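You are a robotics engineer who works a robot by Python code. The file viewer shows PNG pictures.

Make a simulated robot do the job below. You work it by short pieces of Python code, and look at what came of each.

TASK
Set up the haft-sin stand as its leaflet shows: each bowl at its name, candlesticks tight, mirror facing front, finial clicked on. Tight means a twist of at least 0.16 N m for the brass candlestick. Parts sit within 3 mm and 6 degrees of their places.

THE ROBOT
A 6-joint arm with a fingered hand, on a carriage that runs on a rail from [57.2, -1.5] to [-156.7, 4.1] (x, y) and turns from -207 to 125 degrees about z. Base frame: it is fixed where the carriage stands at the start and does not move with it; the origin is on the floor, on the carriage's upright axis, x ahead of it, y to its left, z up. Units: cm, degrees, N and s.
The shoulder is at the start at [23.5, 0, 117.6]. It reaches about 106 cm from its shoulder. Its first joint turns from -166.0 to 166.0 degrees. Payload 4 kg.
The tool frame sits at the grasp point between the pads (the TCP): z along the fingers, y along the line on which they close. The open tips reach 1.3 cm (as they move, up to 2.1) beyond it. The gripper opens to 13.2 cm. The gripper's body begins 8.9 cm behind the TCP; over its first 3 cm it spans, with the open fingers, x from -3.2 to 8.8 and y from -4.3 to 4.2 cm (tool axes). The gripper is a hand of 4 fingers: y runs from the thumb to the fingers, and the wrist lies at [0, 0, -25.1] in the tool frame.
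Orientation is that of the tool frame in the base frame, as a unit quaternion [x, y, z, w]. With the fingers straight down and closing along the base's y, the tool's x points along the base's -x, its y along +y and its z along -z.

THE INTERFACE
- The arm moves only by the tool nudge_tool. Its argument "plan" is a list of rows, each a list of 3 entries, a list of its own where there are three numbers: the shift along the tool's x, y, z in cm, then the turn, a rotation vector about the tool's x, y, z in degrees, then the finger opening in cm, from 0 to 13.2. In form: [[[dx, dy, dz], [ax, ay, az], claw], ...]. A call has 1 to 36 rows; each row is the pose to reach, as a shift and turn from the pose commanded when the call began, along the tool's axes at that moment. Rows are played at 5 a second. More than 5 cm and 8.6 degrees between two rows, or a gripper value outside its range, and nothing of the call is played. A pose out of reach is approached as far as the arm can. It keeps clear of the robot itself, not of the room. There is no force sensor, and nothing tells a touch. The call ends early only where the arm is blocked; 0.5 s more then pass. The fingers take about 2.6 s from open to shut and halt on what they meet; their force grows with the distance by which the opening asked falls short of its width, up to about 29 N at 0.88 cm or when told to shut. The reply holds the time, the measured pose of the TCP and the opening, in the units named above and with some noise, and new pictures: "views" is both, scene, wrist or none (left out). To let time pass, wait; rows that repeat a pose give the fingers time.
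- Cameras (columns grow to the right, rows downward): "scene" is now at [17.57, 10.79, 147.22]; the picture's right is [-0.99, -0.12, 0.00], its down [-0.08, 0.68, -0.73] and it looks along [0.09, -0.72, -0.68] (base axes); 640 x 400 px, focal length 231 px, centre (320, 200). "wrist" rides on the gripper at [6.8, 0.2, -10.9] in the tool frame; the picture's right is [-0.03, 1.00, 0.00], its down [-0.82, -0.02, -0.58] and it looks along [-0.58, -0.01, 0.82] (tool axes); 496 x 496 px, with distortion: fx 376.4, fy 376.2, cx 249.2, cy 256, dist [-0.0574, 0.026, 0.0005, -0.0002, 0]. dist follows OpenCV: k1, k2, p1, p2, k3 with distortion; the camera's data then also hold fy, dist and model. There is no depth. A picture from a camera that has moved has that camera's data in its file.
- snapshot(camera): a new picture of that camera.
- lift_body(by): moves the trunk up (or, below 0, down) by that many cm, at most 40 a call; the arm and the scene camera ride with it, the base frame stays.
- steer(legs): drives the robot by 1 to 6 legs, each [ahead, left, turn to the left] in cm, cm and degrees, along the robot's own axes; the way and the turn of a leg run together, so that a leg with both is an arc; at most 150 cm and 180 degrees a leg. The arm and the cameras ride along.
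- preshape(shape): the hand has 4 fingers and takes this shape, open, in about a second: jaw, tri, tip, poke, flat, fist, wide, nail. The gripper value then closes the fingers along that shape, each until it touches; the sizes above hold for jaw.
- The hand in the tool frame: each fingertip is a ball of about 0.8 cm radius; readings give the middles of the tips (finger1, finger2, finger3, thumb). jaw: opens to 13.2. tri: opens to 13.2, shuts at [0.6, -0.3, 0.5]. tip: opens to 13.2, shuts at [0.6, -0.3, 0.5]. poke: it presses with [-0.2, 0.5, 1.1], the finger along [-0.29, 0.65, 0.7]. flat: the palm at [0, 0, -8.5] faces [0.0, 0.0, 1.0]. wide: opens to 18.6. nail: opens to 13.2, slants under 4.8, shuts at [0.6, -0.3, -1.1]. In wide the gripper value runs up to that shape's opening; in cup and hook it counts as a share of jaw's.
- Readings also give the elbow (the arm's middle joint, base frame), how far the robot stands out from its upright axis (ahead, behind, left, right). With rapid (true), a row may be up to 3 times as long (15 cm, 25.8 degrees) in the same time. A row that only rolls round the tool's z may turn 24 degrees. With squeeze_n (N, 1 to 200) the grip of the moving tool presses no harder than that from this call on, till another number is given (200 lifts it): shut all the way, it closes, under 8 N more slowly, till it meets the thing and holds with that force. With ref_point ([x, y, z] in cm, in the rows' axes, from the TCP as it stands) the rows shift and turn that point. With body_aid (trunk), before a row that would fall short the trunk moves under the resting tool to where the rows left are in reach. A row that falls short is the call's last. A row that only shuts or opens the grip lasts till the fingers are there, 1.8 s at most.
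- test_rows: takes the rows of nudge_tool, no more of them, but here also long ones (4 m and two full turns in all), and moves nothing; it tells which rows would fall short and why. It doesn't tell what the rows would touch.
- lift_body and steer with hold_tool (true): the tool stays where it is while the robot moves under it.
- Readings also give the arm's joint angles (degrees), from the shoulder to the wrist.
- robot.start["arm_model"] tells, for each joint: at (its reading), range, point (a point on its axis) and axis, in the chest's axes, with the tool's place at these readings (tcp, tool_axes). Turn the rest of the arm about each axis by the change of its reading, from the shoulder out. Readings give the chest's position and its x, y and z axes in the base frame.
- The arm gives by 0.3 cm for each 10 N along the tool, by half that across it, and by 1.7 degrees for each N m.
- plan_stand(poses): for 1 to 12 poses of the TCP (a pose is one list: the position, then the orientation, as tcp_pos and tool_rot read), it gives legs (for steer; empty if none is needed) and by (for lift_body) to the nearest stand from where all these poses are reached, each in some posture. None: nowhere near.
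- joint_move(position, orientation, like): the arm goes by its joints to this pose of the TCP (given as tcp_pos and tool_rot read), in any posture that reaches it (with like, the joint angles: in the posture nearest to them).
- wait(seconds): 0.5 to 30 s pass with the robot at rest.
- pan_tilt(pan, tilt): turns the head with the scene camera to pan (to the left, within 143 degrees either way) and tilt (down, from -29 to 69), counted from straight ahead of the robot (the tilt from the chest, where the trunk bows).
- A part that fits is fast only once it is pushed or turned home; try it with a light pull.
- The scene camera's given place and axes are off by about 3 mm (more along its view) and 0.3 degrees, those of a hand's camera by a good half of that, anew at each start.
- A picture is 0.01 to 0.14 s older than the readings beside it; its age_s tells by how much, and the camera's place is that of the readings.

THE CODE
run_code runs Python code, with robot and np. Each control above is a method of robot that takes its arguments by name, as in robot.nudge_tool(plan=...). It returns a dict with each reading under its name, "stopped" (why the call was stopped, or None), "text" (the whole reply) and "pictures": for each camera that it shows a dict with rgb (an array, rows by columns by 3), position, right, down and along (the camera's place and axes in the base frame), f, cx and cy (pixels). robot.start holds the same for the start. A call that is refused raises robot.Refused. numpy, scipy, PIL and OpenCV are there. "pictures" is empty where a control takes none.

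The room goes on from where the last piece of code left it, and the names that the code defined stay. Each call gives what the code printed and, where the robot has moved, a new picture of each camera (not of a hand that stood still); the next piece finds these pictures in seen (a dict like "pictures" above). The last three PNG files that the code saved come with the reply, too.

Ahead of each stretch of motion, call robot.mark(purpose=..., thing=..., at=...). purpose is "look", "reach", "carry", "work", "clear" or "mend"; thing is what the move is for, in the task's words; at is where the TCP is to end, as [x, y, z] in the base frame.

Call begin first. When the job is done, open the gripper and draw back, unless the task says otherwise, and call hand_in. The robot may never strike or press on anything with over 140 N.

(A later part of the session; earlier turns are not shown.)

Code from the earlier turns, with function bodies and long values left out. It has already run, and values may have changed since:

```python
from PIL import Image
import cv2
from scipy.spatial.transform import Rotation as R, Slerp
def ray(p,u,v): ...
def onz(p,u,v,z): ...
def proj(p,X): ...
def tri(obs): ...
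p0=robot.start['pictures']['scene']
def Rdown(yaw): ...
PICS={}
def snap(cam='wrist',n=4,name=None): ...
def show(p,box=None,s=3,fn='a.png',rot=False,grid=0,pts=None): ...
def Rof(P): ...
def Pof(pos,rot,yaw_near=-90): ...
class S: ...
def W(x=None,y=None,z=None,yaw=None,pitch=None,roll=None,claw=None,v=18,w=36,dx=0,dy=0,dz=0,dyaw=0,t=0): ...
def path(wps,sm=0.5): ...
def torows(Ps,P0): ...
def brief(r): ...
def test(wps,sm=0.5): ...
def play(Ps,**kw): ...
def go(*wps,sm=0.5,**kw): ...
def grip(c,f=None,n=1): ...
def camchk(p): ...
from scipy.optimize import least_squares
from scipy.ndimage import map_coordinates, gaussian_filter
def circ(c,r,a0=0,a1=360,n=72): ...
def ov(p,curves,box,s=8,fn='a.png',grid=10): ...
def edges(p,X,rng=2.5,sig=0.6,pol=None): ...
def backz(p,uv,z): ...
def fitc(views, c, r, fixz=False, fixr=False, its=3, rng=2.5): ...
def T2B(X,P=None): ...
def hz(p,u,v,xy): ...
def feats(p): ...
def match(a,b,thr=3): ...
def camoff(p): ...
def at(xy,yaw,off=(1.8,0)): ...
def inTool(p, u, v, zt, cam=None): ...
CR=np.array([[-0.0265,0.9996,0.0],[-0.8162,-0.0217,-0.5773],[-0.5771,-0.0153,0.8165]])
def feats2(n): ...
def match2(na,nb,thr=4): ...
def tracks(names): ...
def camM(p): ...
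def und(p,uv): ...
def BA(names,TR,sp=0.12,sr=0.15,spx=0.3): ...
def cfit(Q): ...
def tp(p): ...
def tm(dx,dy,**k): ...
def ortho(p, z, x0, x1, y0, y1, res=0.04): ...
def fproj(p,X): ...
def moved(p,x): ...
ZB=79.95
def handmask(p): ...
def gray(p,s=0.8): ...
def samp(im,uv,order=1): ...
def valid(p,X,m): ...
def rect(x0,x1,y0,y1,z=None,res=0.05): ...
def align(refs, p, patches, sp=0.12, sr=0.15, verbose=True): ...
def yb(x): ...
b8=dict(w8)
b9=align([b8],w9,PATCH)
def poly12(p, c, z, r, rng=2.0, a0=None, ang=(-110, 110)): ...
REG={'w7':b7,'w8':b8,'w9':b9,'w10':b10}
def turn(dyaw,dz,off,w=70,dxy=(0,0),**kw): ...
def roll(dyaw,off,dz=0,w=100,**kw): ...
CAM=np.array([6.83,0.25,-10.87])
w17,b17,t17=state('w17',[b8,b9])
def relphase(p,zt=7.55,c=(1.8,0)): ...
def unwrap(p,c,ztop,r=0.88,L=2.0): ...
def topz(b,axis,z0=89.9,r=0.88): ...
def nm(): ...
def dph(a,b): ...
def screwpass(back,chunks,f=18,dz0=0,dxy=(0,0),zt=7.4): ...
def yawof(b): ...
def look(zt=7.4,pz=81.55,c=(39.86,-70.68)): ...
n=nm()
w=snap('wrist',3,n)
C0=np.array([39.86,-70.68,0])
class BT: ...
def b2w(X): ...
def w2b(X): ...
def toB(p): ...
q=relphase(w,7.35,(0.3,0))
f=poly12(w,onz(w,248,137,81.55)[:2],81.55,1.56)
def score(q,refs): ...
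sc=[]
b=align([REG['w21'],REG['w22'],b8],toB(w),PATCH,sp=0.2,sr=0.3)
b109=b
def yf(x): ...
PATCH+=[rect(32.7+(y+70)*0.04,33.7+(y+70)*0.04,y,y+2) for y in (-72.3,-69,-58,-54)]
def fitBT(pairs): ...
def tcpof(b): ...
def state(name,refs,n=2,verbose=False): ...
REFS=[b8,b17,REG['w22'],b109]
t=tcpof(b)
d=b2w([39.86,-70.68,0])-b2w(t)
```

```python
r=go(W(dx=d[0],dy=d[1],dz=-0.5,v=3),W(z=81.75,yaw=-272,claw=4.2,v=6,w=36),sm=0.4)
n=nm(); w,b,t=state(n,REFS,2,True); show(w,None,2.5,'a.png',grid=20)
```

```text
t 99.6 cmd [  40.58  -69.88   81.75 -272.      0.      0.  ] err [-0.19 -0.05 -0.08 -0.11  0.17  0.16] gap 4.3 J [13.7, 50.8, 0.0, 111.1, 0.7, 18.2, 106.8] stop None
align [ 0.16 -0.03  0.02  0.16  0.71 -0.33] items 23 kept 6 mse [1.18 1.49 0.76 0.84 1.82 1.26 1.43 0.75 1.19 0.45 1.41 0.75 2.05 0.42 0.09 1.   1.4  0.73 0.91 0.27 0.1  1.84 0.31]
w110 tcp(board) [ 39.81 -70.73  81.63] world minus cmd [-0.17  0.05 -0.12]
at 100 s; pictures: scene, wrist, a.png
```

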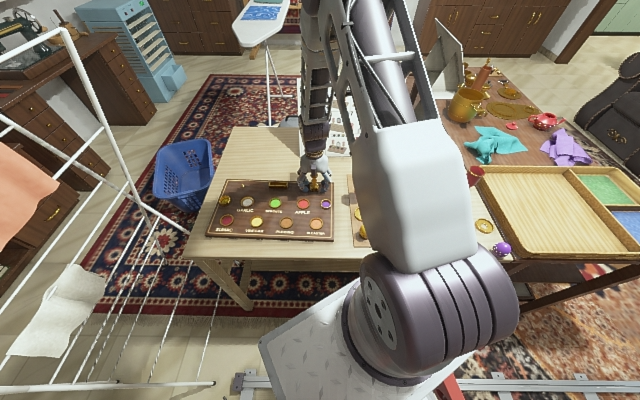

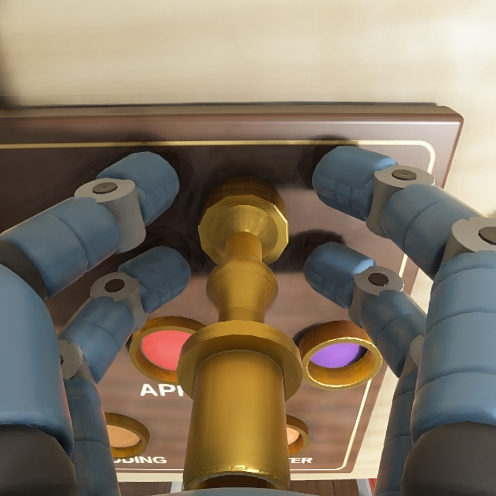

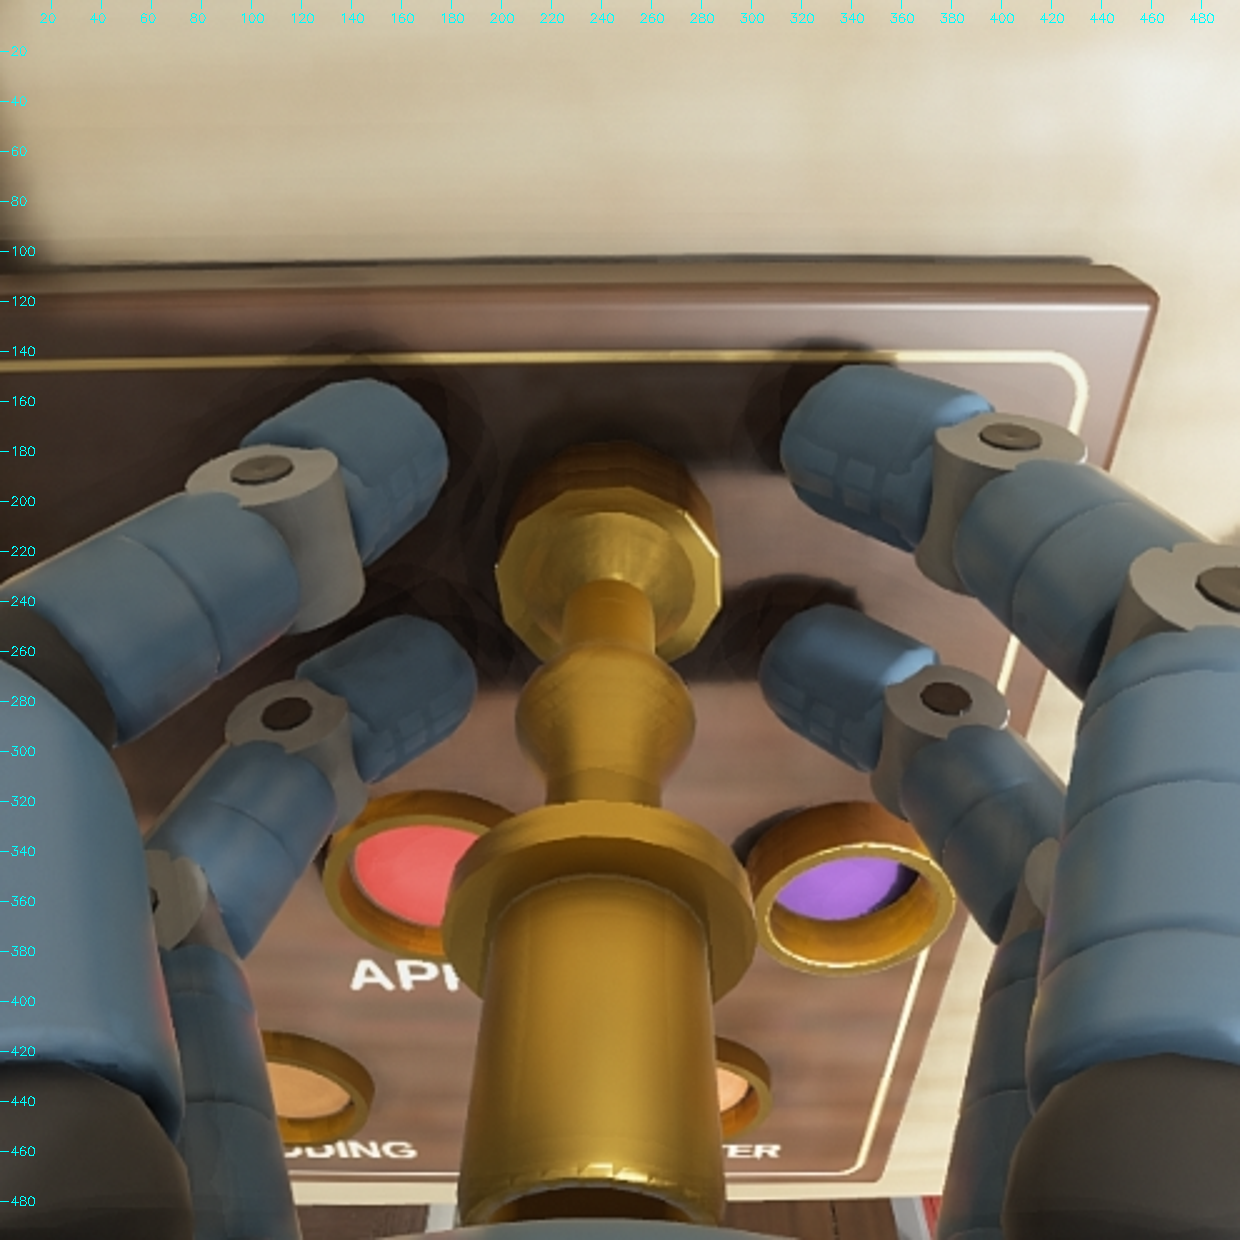

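```python
V=[(197.7,229),(225,196),(245,194.3),(263.5,197.5),(277,207.5),(286.5,222.5),(287.3,239.5),(279.5,254),(200.5,245)]
show(w,(185,165,300,275),10,'a.png',grid=10)
for z in (0.0,0.28,0.5): print(z,cfit([inTool(w,u,v,z) for u,v in V]))
def align2(refs,p,patches,verbose=True,**k):
    # coarse search over height and shift first
    mp=handmask(p); g=gray(p,2.0); items=[]
    for ref in refs:
        mr=handmask(ref); gr=gray(ref,1.3)
        for Q in patches:
            Q=Q[::3]; ok=valid(ref,Q,mr)&valid(p,Q,mp)
            if ok.mean()<0.5: continue
            a=samp(gr,fproj(ref,Q[ok]))
            if a.std()>8: items.append((Q[ok],(a-a.mean())/a.std()))
    best=[]
    for dx in np.arange(-.45,.46,.15):
      for dy in np.arange(-.45,.46,.15):
        for dz in np.arange(-.45,.46,.15):
            q=dict(p); q['position']=np.array(p['position'])+[dx,dy,dz]; s=0
            for Q,a in items:
                v=samp(g,fproj(q,Q)); s+=max(0,np.mean(a*(v-v.mean()))/(v.std()+3))
            best.append((s-0.3*(dx*dx+dy*dy+dz*dz),dx,dy,dz))
    s,*dd=max(best); q=dict(p); q['position']=np.array(p['position'])+dd
    if verbose: print('coarse',np.round(dd,2),round(s,1),len(items))
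    return align(refs,q,patches,verbose=verbose,**k)
b=align2(REFS,toB(w),PATCH,sp=0.2,sr=0.25); print(tcpof(b),tcpof(toB(w)))
Image.fromarray(np.vstack([ortho(b,ZB,30,78,-78,-45,0.04)])).save('b.png')
```

```text
0.0 (array([ 0.05, -0.15,  1.53]), array([ 0.  ,  0.01, -0.03,  0.01, -0.01,  0.  ,  0.01, -0.01,  0.  ]))
0.28 (array([-0.12, -0.16,  1.57]), array([ 0.  ,  0.01, -0.03,  0.01, -0.01,  0.  ,  0.01, -0.01,  0.  ]))
0.5 (array([-0.26, -0.17,  1.6 ]), array([ 0.  ,  0.01, -0.03,  0.01, -0.01,  0.01,  0.01, -0.01,  0.  ]))
coarse [0.15 0.45 0.3 ] 6.5 20
align [ 0.  0. -0.  0.  0.  0.] items 23 kept 0 mse [2.56 0.69 0.79 1.39 2.46 0.98 0.74 0.84 1.71 2.41 1.06 0.75 0.86 2.07 2.9  1.03 0.76 0.88 1.48 2.62 1.19 1.87 0.99]
[ 39.9  -70.28  81.9 ] [ 39.75 -70.73  81.6 ]
at 100 s; pictures: a.png, b.png
```

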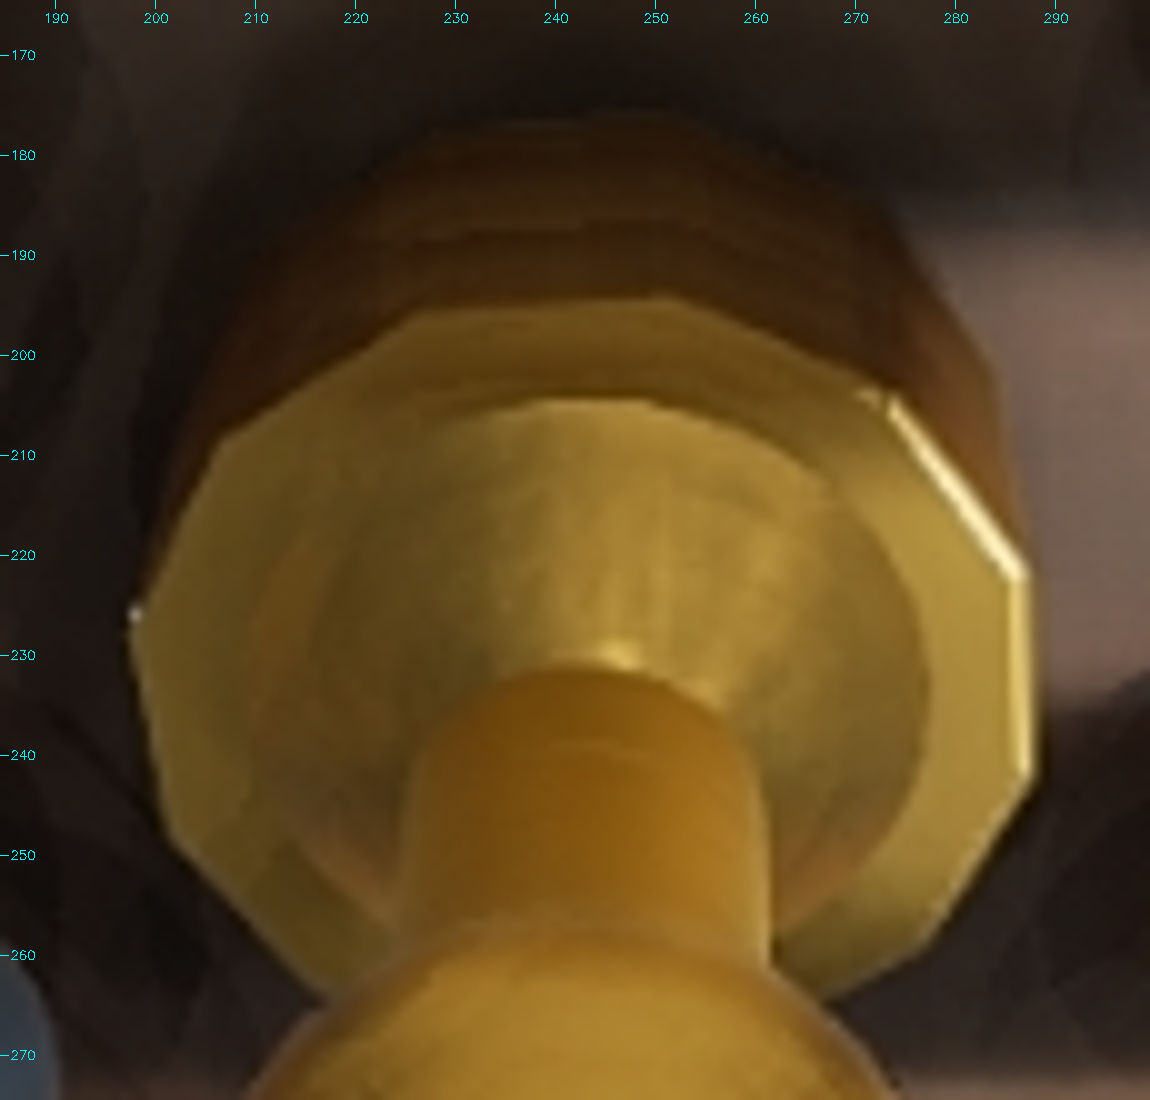

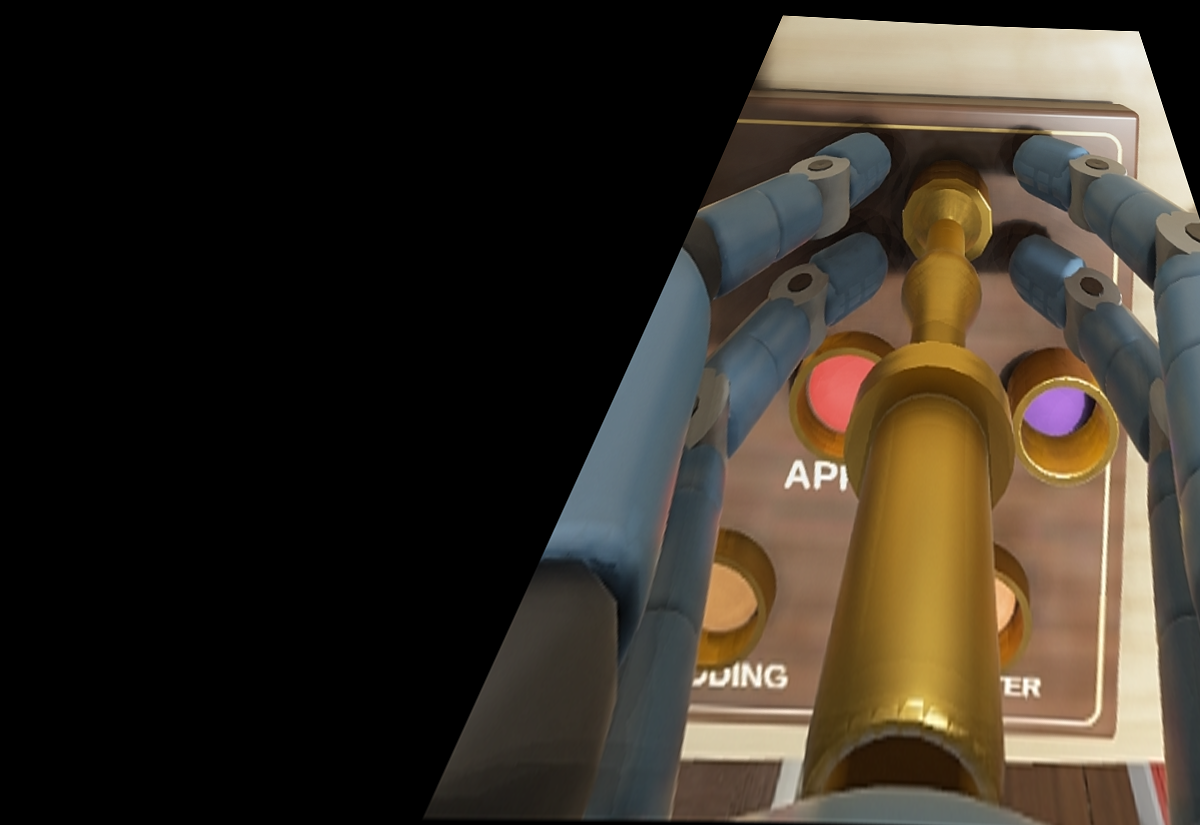

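```python
PB=[(41,43.8,-60.5,-58.8),(43.8,46.6,-60.5,-58.8),(51,54,-61,-59.6),(54,57,-61,-59.6),(61,64,-61.5,-59.9),(64,67,-61.5,-59.9),
    (66,69,-53.8,-52.1),(69,72.2,-53.8,-52.1),(56,59,-53.3,-51.8),(59,62.3,-53.3,-51.8),(46,49,-52.9,-51.3),(49,52.3,-52.9,-51.3),(36,39,-52.3,-51.0),(39,42,-52.3,-51.0),
    (72,74,-75.3,-73.8),(32.7,34.6,-73.7,-72),(33.6,35.4,-51.4,-49.7),(73.2,75,-53,-51.2)]
PB+=[(x,x+2,yb(x+1)-0.45,yb(x+1)+0.45) for x in np.arange(35,72,2.5)]
PB+=[(x,x+2,yf(x+1)-0.4,yf(x+1)+0.4) for x in np.arange(36,72,4)]
PB+=[(32.7+(y+70)*0.04,33.7+(y+70)*0.04,y,y+2) for y in (-71.5,-69,-66.5,-59,-56.5,-54)]
PB+=[(72.9+(y+70)*0.04,73.9+(y+70)*0.04,y,y+2) for y in (-73.5,-71,-68.5,-61,-58.5,-56)]
RES=0.04; GX=np.arange(29,79,RES); GY=np.arange(-79,-46,RES)
_X,_Y=np.meshgrid(GX,GY); GQ=np.c_[_X.ravel(),_Y.ravel(),np.full(_X.size,ZB)]
def hporth(p):
    uv=fproj(p,GQ).reshape(*_X.shape,2).astype(np.float32)
    g=np.log(p['rgb'].astype(np.float32).mean(2)+15)
    o=cv2.remap(g,uv[...,0],uv[...,1],cv2.INTER_CUBIC,borderMode=cv2.BORDER_REPLICATE)
    m=~handmask(p); m[:3]=0;m[-3:]=0;m[:,:3]=0;m[:,-3:]=0
    m=cv2.remap(m.astype(np.uint8),uv[...,0],uv[...,1],cv2.INTER_NEAREST)
    return cv2.GaussianBlur(o,(0,0),1.3)-cv2.GaussianBlur(o,(0,0),6),m
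TPL={}
def addref(b,only=None,minstd=0.04):
    o,m=hporth(b); k=0
    for i,(x0,x1,y0,y1) in enumerate(PB):
        sl=(slice(int((y0-GY[0])/RES),int((y1-GY[0])/RES)),slice(int((x0-GX[0])/RES),int((x1-GX[0])/RES)))
        if m[sl].mean()<0.995 or o[sl].std()<minstd: continue
        c=np.array([(x0+x1)/2,(y0+y1)/2,ZB]); d=np.linalg.norm(c-b['position']); q=d*d/(b['position'][2]-ZB)
        TPL.setdefault(i,[]).append((q,o[sl].copy(),sl,c)); k+=1
    return k
def reg(p,rng=0.6,sp=0.15,sr=0.2,verbose=True,its=2):
    x=np.zeros(6); s=int(rng/RES)
    for it in range(its):
        q=moved(p,x); o,m=hporth(q); obs=[]
        for i,L in TPL.items():
            sl=L[0][2]
            if m[sl].mean()<0.97: continue
            big=o[sl[0].start-s:sl[0].stop+s,sl[1].start-s:sl[1].stop+s]
            for qq,T,_,c in sorted(L,key=lambda t:t[0])[:2]:
                C=cv2.matchTemplate(big,T,cv2.TM_CCOEFF_NORMED); gy,gx=np.gradient(T); H=np.array([[np.sum(gx*gx),np.sum(gx*gy)],[np.sum(gx*gy),np.sum(gy*gy)]]); ev,V_=np.linalg.eigh(H)
                yy,xx=np.mgrid[-s:s+1,-s:s+1]
                line=ev[0]<0.1*ev[1]
                if line:
                    nrm=V_[:,1]; tt=np.arange(-s+1,s-0.99,0.1); v=map_coordinates(C,[s+tt*nrm[1],s+tt*nrm[0]],order=3); j=v.argmax(); sh=tt[j]*nrm; pk=v[j]; Wm=nrm[None]
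                else:
                    j=np.unravel_index(C.argmax(),C.shape); a=np.arange(-1,1.01,0.1); A_,B_=np.meshgrid(a,a); v=map_coordinates(C,[j[0]+B_.ravel(),j[1]+A_.ravel()],order=3,mode='nearest'); k=v.argmax()
                    sh=np.array([j[1]+A_.ravel()[k]-s,j[0]+B_.ravel()[k]-s]); pk=v[k]; Wm=np.eye(2)
                if pk<0.8: continue
                uv=fproj(q,c+np.r_[sh*RES,0])[0]; xy=und(q,uv)[0]; d=np.linalg.norm(c-q['position']); sg=0.012*max(1,qq/28,d*d/(q['position'][2]-ZB)/28)
                obs.append((xy,c,Wm/sg))
        if not obs: print('no board features'); return q
        XY=np.array([np.r_[o_[0],1] for o_ in obs]); Cc=np.array([o_[1] for o_ in obs])
        def f(x,full=True):
            q=moved(p,x); D=camM(q).apply(XY); Q=q['position']+D*((ZB-q['position'][2])/D[:,2])[:,None]
            e=np.concatenate([o_[2]@(Q[i,:2]-Cc[i,:2]) for i,o_ in enumerate(obs)])
            return np.r_[np.sign(e)*np.sqrt(4*np.log1p(e*e/4)),x[:3]/sp,x[3:]/sr] if full else e
        x=least_squares(lambda x:np.r_[np.clip(f(x,False),-60,60)/8,x[:3]/sp,x[3:]/sr],x,loss='soft_l1').x if it==0 else x
        sol=least_squares(f,x); x=sol.x; s=int(0.25/RES)
    if verbose: e=f(x,False); print('reg',np.round(x,2),'n',len(e),'inl',int((abs(e)<3).sum()),'sd',np.round(np.sqrt(np.diag(np.linalg.inv(sol.jac.T@sol.jac))),2))
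    return moved(p,x)
print([addref(x) for x in (b8,b9,b17)])
for k in ('w22','w28','w109'):
    base=PICS[k] if k!='w109' else toB(PICS[k]); REG[k]=reg(base); print(addref(REG[k]))
b=reg(toB(w)); print(tcpof(b)); REG['w110']=b
def state(name,refs=None,n=2,verbose=True):
    w=snap('wrist',n,name); b=reg(toB(w),verbose=verbose); REG[name]=b
    tcp=tcpof(b); print(name,'tcp(board)',tcp,'world minus cmd',b2w(tcp)-S.P[:3]); return w,b,tcp
```

```text
[13, 12, 19]
reg [ 0.01 -0.05  0.07 -0.02  0.08  0.27] n 9 inl 9 sd [0.09 0.06 0.1  0.18 0.12 0.1 ]
21
reg [-0.12 -0.12  0.04 -0.08  0.18  0.13] n 36 inl 35 sd [0.02 0.03 0.03 0.07 0.04 0.03]
19
reg [-0.16  0.09  0.05 -0.01  0.03 -0.28] n 55 inl 54 sd [0.02 0.02 0.02 0.06 0.04 0.02]
24
reg [ 0.02 -0.08 -0.02  0.24 -0.   -0.17] n 8 inl 8 sd [0.06 0.02 0.06 0.12 0.18 0.13]
[ 39.79 -70.76  81.61]
at 100 s; pictures: none, as the robot has not moved
```

```python
robot.mark(purpose='work',thing='tighten the first brass candlestick by its foot',at=[40.5,-69.9,81.5])
r=go(tm(-0.08,-0.12,dz=-0.22,v=1.5),sm=0.2)
r=grip(0,12,n=5)
def footph(w,zt=0.03):
    q=relphase(w,zt,inTool(w,246,233,zt)[:2]); return q
n=nm(); wa,ba,t=state(n); print(yawof(ba)-S.P[3:],footph(wa))
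r=turn(-15,0,(0,0),w=15); print(r['fingertips'])
n=nm(); wb,bb,t=state(n); print(yawof(bb)-S.P[3:],footph(wb))
show(wa,(100,120,400,320),4,'a.png',grid=20);show(wb,(100,120,400,320),4,'b.png',grid=20)
```

```text
t 100.3 cmd [  40.7   -69.8    81.53 -272.      0.      0.  ] err [-0.11 -0.03 -0.2  -0.11  0.17  0.16] gap 4.28 J [13.5, 51.1, 0.0, 111.1, 0.7, 17.9, 107.0] stop None
t 102.7 cmd [  40.7   -69.8    81.53 -272.      0.      0.  ] err [-0.13  0.   -0.25 -0.11  0.17  0.16] gap 0.71 J [13.5, 51.2, 0.0, 111.1, 0.6, 17.8, 107.0] stop None
tips [[1.78, 1.13, 0.49], [-1.8, 1.09, 0.29], [-1.82, -0.93, 0.55], [1.89, -0.95, 0.46]]
reg [-0.    0.01 -0.    0.    0.07 -0.2 ] n 4 inl 4 sd [0.15 0.06 0.14 0.19 0.19 0.1 ]
w111 tcp(board) [ 40.07 -70.65  81.3 ] world minus cmd [-0.03  0.04 -0.23]
[0.63 0.09 0.21] [ 0.07 -0.02 16.59  1.58  0.01]
t 104.4 cmd [  40.7   -69.8    81.53 -287.      0.      0.  ] err [-0.17  0.06 -0.3   0.17  0.3  -0.21] gap 0.61 J [13.5, 51.2, 0.0, 111.0, 0.3, 18.0, 122.2] stop None
[[1.86, 0.78, 0.37], [-1.79, 1.01, 0.45], [-1.84, -0.84, 0.4], [2.02, -0.53, 0.27]]
reg [-0.23  0.03  0.05 -0.01  0.09  0.14] n 9 inl 9 sd [0.06 0.02 0.09 0.17 0.17 0.09]
w112 tcp(board) [ 39.74 -70.65  81.33] world minus cmd [-0.37  0.05 -0.2 ]
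[ 1.33  0.28 -0.17] [ 0.09 -0.06  5.34  1.57  0.01]
at 104 s; pictures: scene, wrist, a.png, b.png
```

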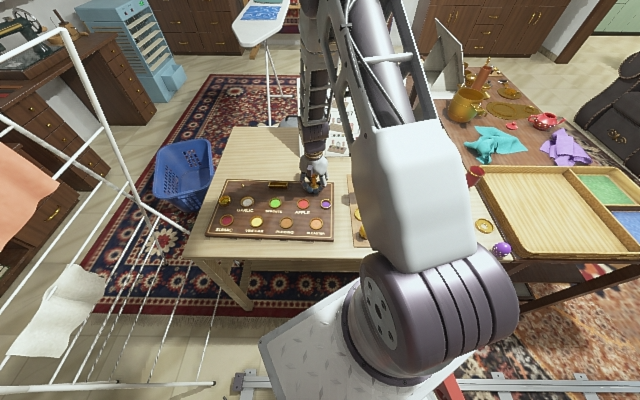

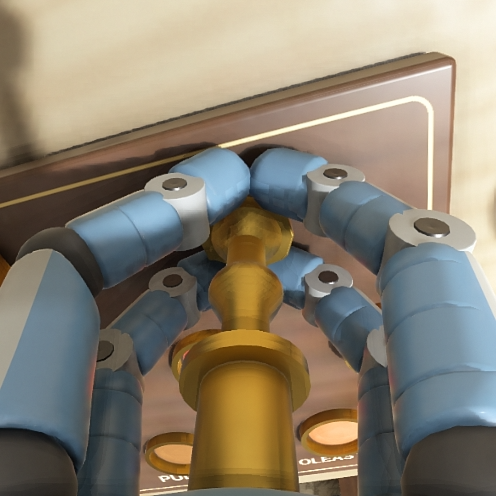

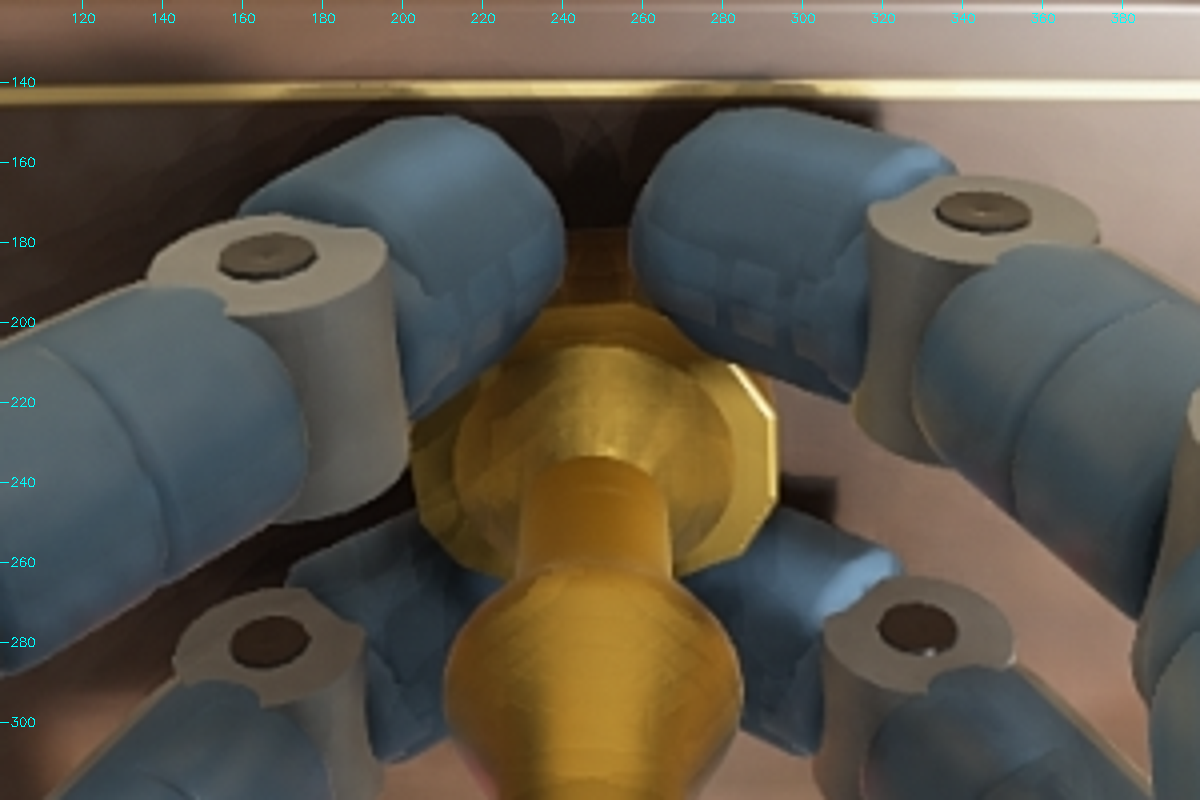

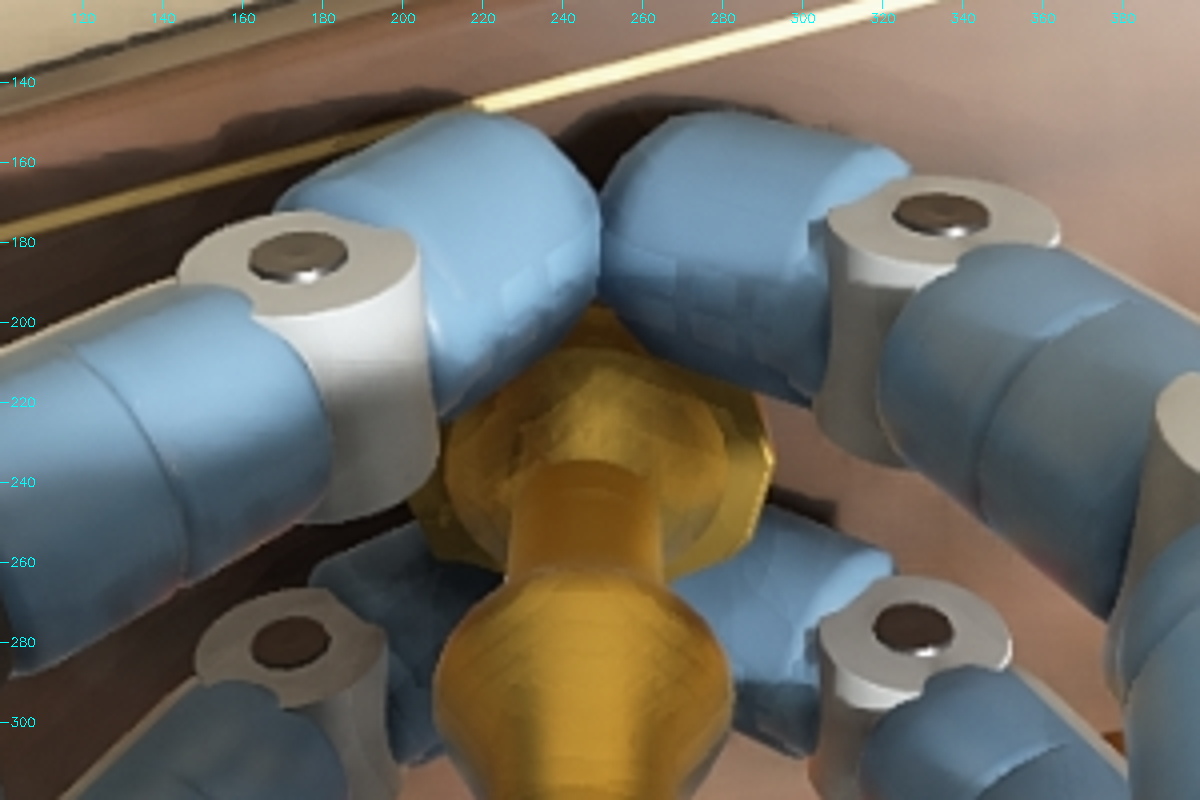

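```python
r=grip(0,26,n=4)
n=nm(); wa,ba,t=state(n); print(yawof(ba)-S.P[3:],yawof(wa)-S.P[3:],footph(wa))
r=turn(-22,0,(0,0),w=15); print(r['fingertips'])
n=nm(); wb,bb,t=state(n,n=4); print(yawof(bb)-S.P[3:],yawof(wb)-S.P[3:],footph(wb))
show(wa,(100,120,400,320),4,'a.png',grid=20);show(wb,(100,120,400,320),4,'b.png',grid=20)
```

```text
t 105.2 cmd [  40.7   -69.8    81.53 -287.      0.      0.  ] err [-0.16  0.06 -0.32  0.17  0.3  -0.21] gap 0.4 J [13.5, 51.2, 0.0, 111.0, 0.2, 18.0, 122.2] stop None
tips [[1.86, 0.78, 0.37], [-1.78, 0.72, 0.29], [-1.84, -0.84, 0.4], [2.02, 0.15, 0.05]]
reg [-0.26  0.04  0.06  0.    0.23 -0.24] n 7 inl 7 sd [0.06 0.02 0.09 0.17 0.17 0.1 ]
w113 tcp(board) [ 39.73 -70.65  81.32] world minus cmd [-0.38  0.05 -0.21]
[ 0.92  0.25 -0.31] [ 0.36  0.31 -0.09] [ 0.01 -0.06 20.09  1.58  0.02]
t 107.9 cmd [  40.7   -69.8    81.53 -309.      0.      0.  ] err [-0.14  0.32 -0.28  3.77  0.26 -0.51] gap 0.13 J [13.3, 51.2, 0.0, 111.1, -0.5, 18.2, 141.4] stop None
[[1.86, 0.78, 0.37], [-1.82, 0.67, 0.45], [-1.8, -0.62, 0.41], [2.07, 0.23, -0.09]]
reg [-0.37 -0.4  -0.03 -0.13  0.14  0.13] n 4 inl 3 sd [0.06 0.06 0.14 0.19 0.19 0.2 ]
w114 tcp(board) [ 39.59 -70.84  81.25] world minus cmd [-0.52 -0.14 -0.28]
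[ 4.83  0.02 -0.46] [ 3.9   0.21 -0.42] [-0.01 -0.02  9.34  1.59  0.01]
at 108 s; pictures: scene, wrist, a.png, b.png
```

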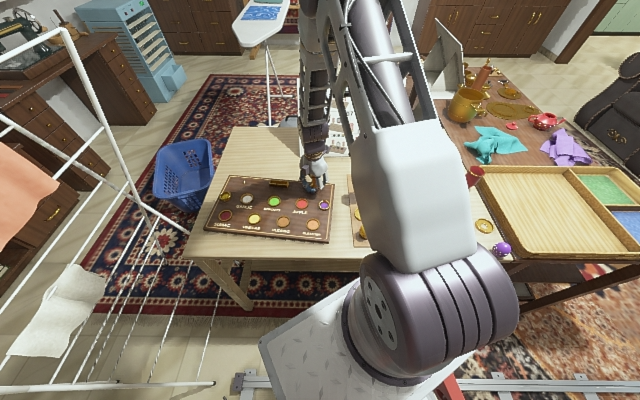

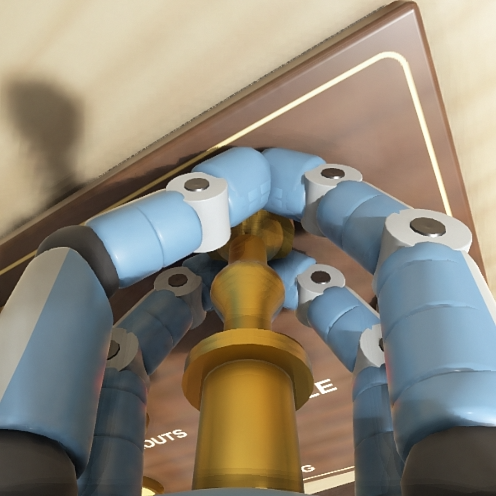

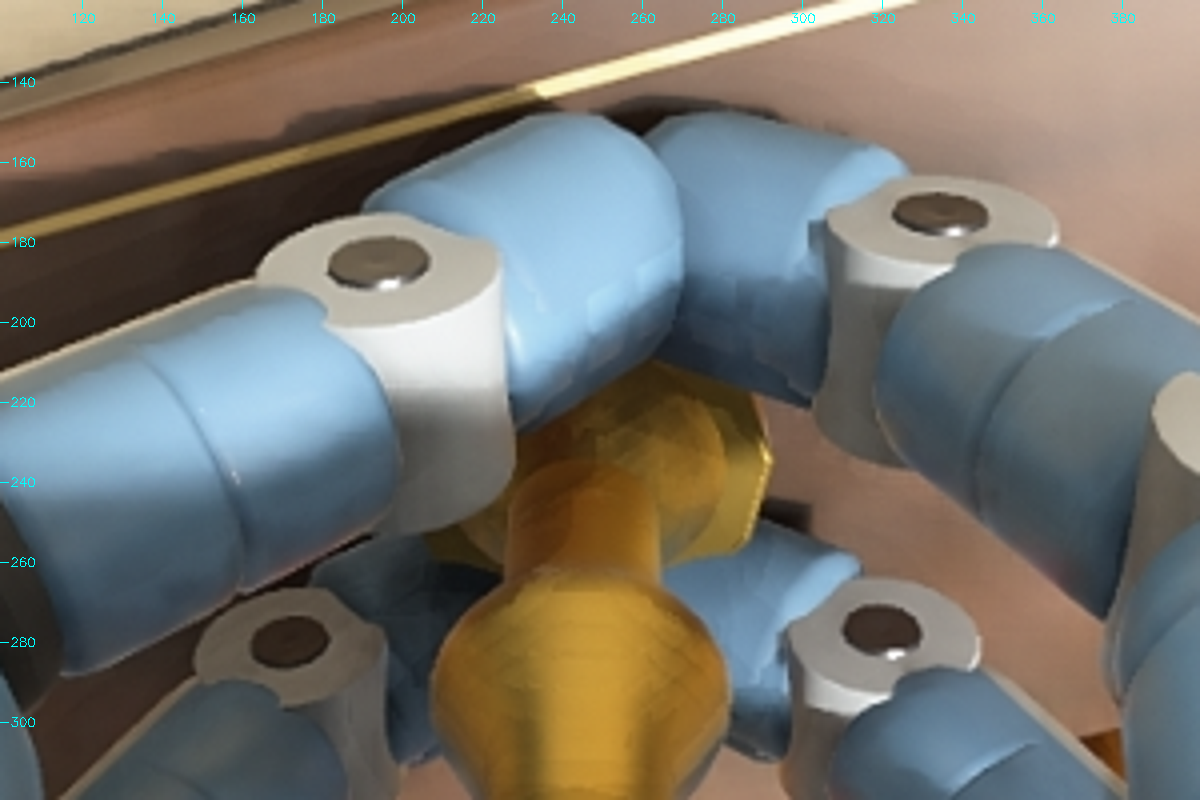

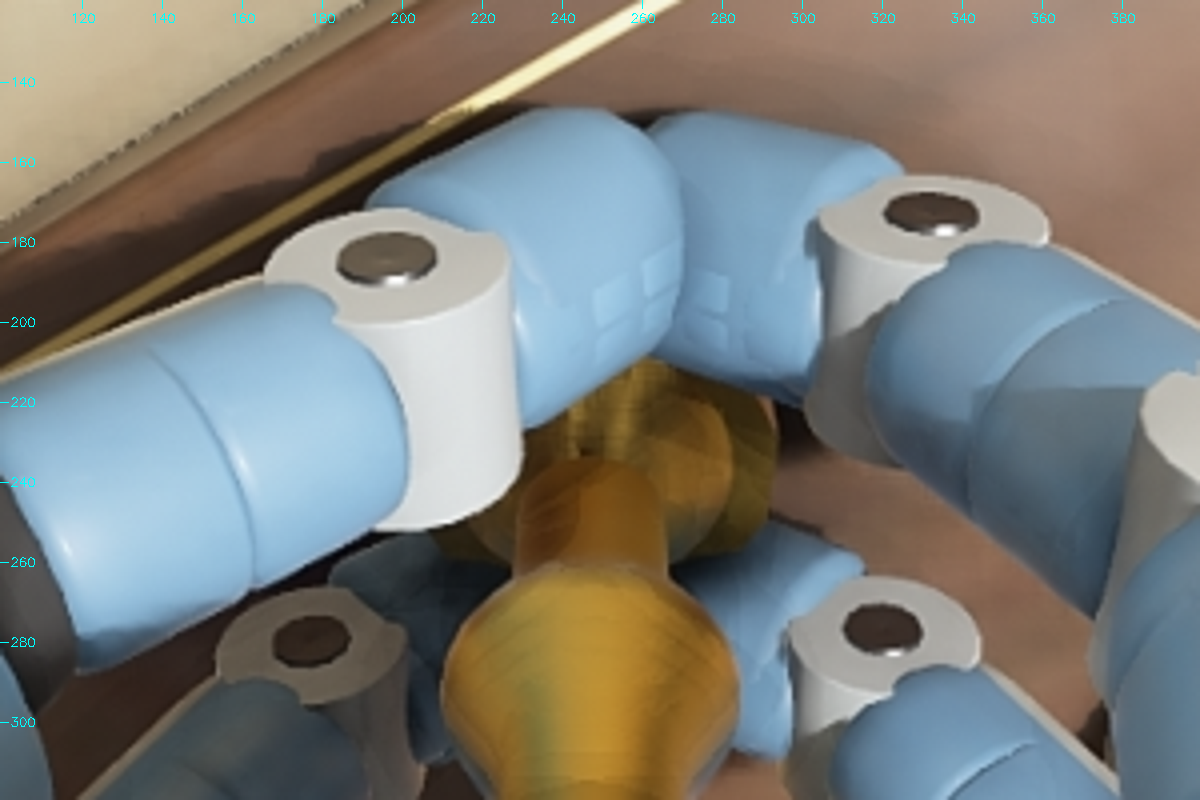

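```python
robot.mark(purpose='clear',thing='first brass candlestick',at=[40.7,-69.8,94])
r=go(W(dyaw=3,claw=4.6,t=0.9),sm=0.2)
n=nm(); wa=snap('wrist',2,n)
r=go(W(z=94,v=10),sm=0.4)
n=nm(); w=snap('wrist',3,n)
show(wa,None,2,'a.png',grid=20);show(w,None,2.5,'b.png',grid=20)
```

```text
t 109.5 cmd [  40.7   -69.8    81.53 -306.      0.      0.  ] err [-0.13 -0.06 -0.01  0.26  0.1   0.05] gap 3.91 J [13.4, 51.0, 0.0, 111.1, 0.2, 18.0, 141.4] stop None
t 111.8 cmd [  40.7  -69.8   94.  -306.     0.     0. ] err [-0.15  0.13 -0.08  0.26  0.1   0.05] gap 4.49 J [13.4, 36.1, 0.0, 113.4, 0.1, 30.6, 141.4] stop None
at 112 s; pictures: scene, wrist, a.png, b.png
```

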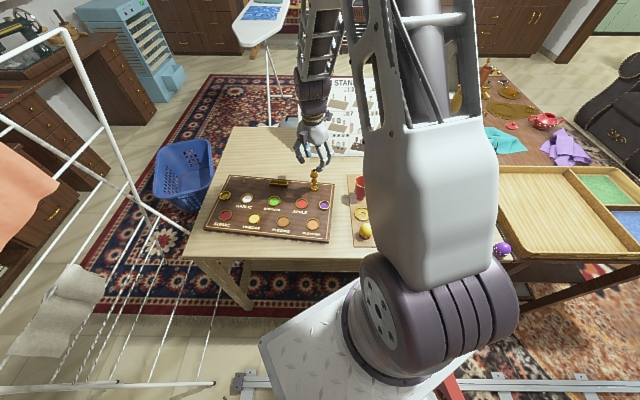

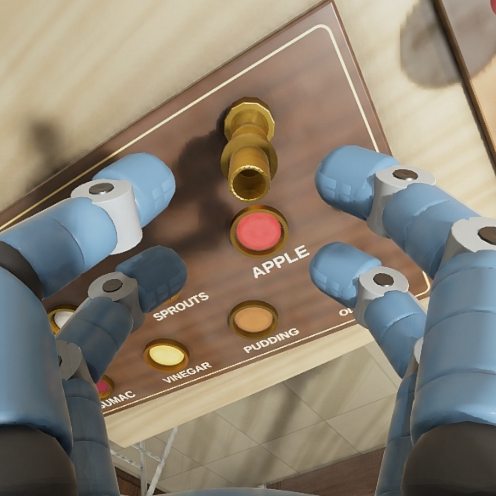

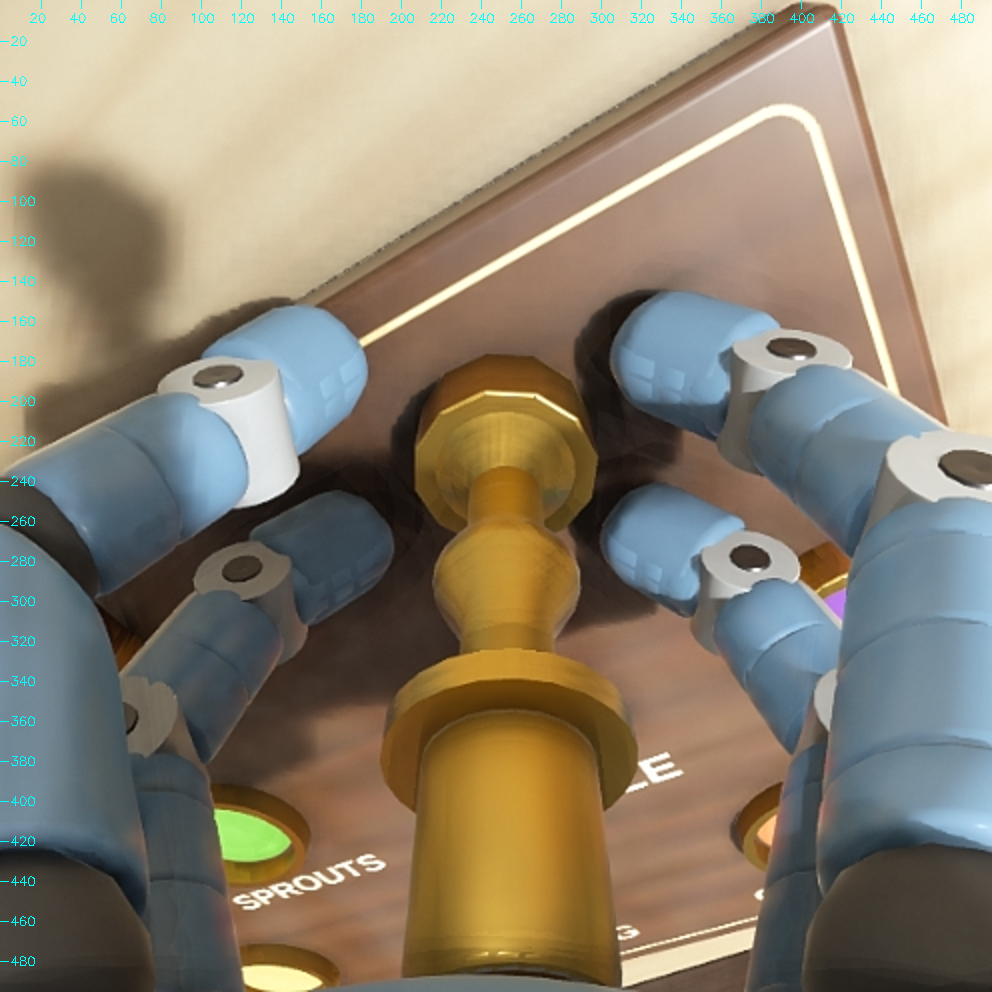

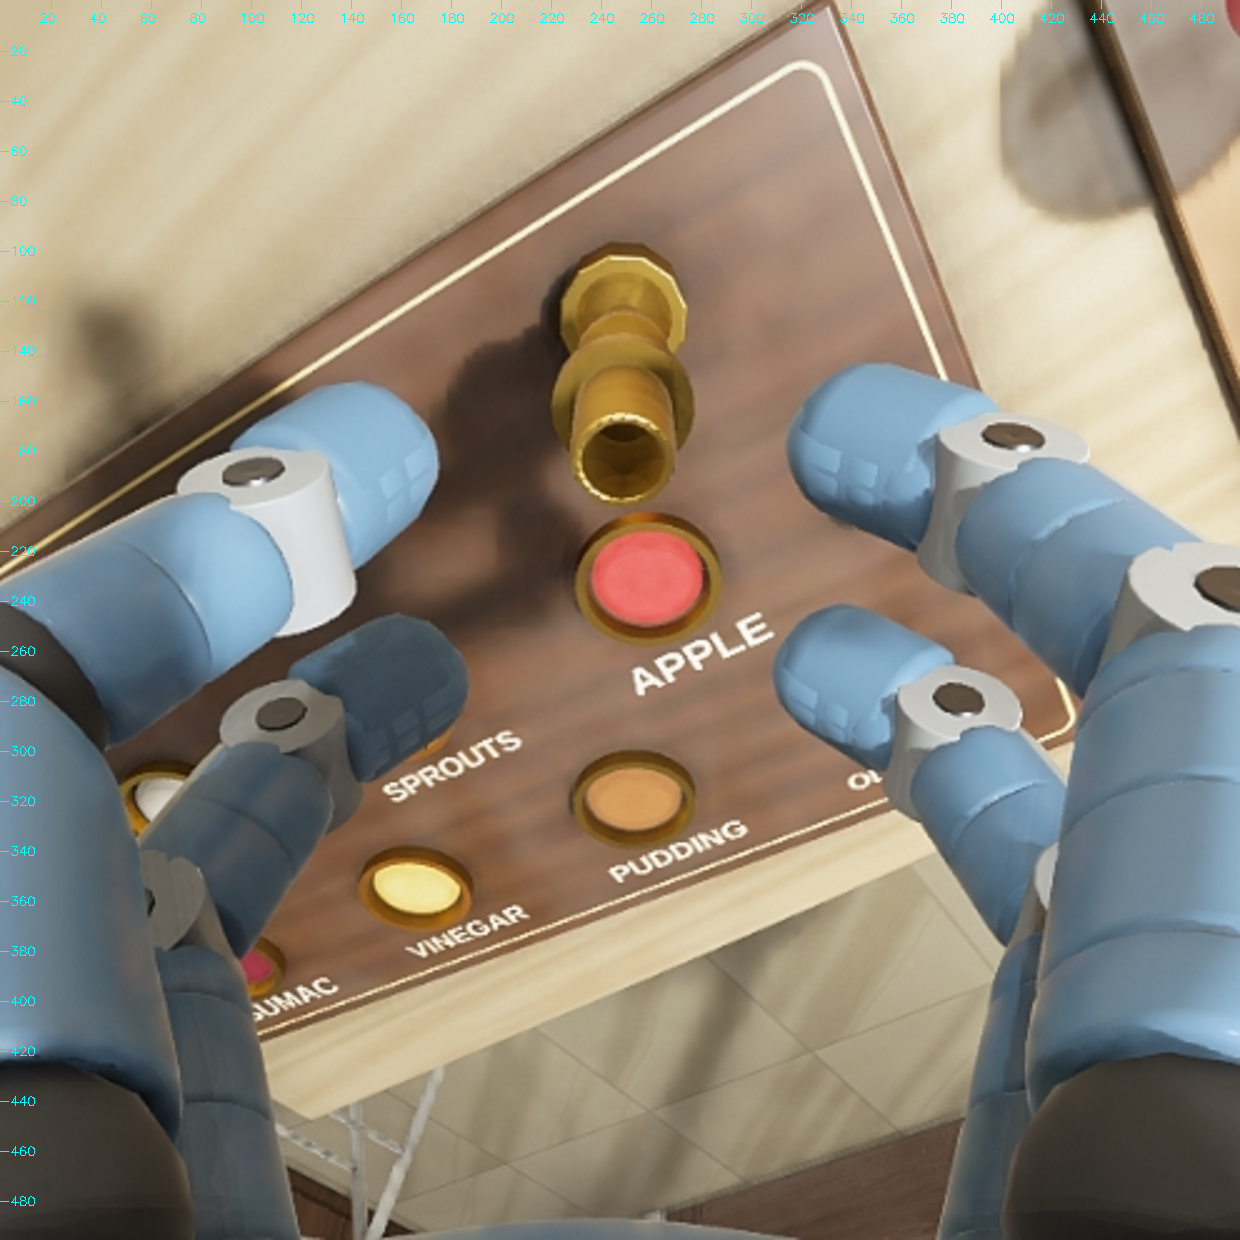

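```python
def relocate(w,c0px=None,ths=None,anchor=(39.86,-70.68)):
    best=[]
    t0,th0=BT.t.copy(),BT.th
    for th in (th0+np.arange(-8,8.1,0.5) if ths is None else ths):
        BT.th=th; BT.t=np.zeros(3); BT.t=np.r_[c0px[:2],0]-b2w([*anchor,0])
        o,m=hporth(toB(w)); s=0
        for i,L in TPL.items():
            sl=L[0][2]
            if m[sl].mean()<0.97: continue
            k=5; s+=max(0,cv2.matchTemplate(o[sl[0].start-k:sl[0].stop+k,sl[1].start-k:sl[1].stop+k],L[0][1],cv2.TM_CCOEFF_NORMED).max())**2
        best.append((s,th,BT.t.copy()))
    s,BT.th,BT.t=max(best,key=lambda t:t[0]); b=reg(toB(w),sp=0.3,sr=0.4); BT.t,BT.th=fitBT([(w,b)]); print('BT',BT.t,BT.th); return reg(toB(w))
f=poly12(w,onz(w,249,124,81.4)[:2],81.4,1.56); print(f)
b=relocate(w,f); REG[n]=b; b116=b; print(poly12(b,[39.86,-70.68],81.4,1.56), hz(b,249,182.7,[39.86,-70.68])); print(addref(b))
ZM=78.65
for nme,uv,z in [('cs1',(325,165.3),88.5),('cs2',(403,170.5),88.5),('shade1',(326.3,176.5),88),('shade2',(426,178.3),87.7),('dish1',(323.5,203),79.2),('dish2',(426.7,223),79),('cand1',(344,192),80),('cand2',(381,195),80),('finial',(384,184),80),('mirror',(362,184.5),79.2),('eggY',(321,213.5),81.7),('eggP',(433.5,239),81.5),
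   ('sprouts',(363,191.5),81.5),('vinegar',(343,201),81.5),('garlic',(363,202.5),81.5),('oleaster',(385.3,201.5),81.5),('pudding',(341.7,215),81.5),('apple',(363,217),81.5),('sumac',(388.5,223.5),81.5)]:
    print(nme,onz(p0,*uv,z))
```

```text
[ 40.43 -69.89  20.18   1.56   0.05]
reg [-0.21 -0.17  0.07 -0.07  0.13 -0.03] n 54 inl 48 sd [0.03 0.03 0.03 0.08 0.06 0.03]
BT [0.85 0.96 0.  ] -4.7336655458899335
reg [ 0.05  0.01  0.06 -0.06  0.11  0.04] n 54 inl 48 sd [0.03 0.03 0.03 0.07 0.05 0.03]
[ 39.77 -70.65   8.64   1.6    0.01] [ 39.77 -70.63  89.55]
23
cs1 [ 25.81 -73.69  88.5 ]
cs2 [ -7.85 -73.95  88.5 ]
shade1 [ 24.46 -66.35  88.  ]
shade2 [-16.98 -70.64  87.7 ]
dish1 [ 24.77 -59.36  79.2 ]
dish2 [-16.4  -53.35  79.  ]
cand1 [ 16.49 -66.59  80.  ]
cand2 [  0.43 -66.59  80.  ]
finial [ -1.45 -74.42  80.  ]
mirror [  8.46 -73.81  79.2 ]
eggY [ 24.81 -50.81  81.7 ]
eggP [-15.96 -43.61  81.5 ]
sprouts [  8.38 -66.2   81.5 ]
vinegar [ 16.66 -59.17  81.5 ]
garlic [  8.46 -59.28  81.5 ]
oleaster [ -0.68 -61.01  81.5 ]
pudding [ 16.75 -51.19  81.5 ]
apple [  8.55 -51.14  81.5 ]
sumac [ -0.89 -48.99  81.5 ]
at 112 s; pictures: none, as the robot has not moved
```

```python
x,y=at((-8.5,-73.4),-160)
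wp=[W(36,-70,97.5,-290,w=40),W(0,-73,97.5,-180,claw=3.8,w=40),W(x,y,92.5,-160,w=40,v=14)]
test(wp)
robot.mark(purpose='reach',thing='second brass candlestick',at=[x,y,88.0])
r=go(*wp,sm=0.6)
n=nm(); w=snap('wrist',3,n); show(w,None,2.5,'a.png',grid=20); print(n)
```

```text
23 every row is in reach
fingertips at the last pose, as now bent (base frame): [[-7.6, -76.2, 91.9], [-10.9, -77.6, 92.0], [-13.0, -71.7, 92.0], [-9.7, -70.5, 92.0]]
t 116.8 cmd [ -10.19  -74.02   92.5  -160.      0.      0.  ] err [-0.07  0.01 -0.14 -0.19  0.02 -0.11] gap 3.78 J [64.1, 50.7, 0.0, 84.3, 0.2, 44.8, -54.9] stop None
w117
at 117 s; pictures: scene, wrist, a.png
```

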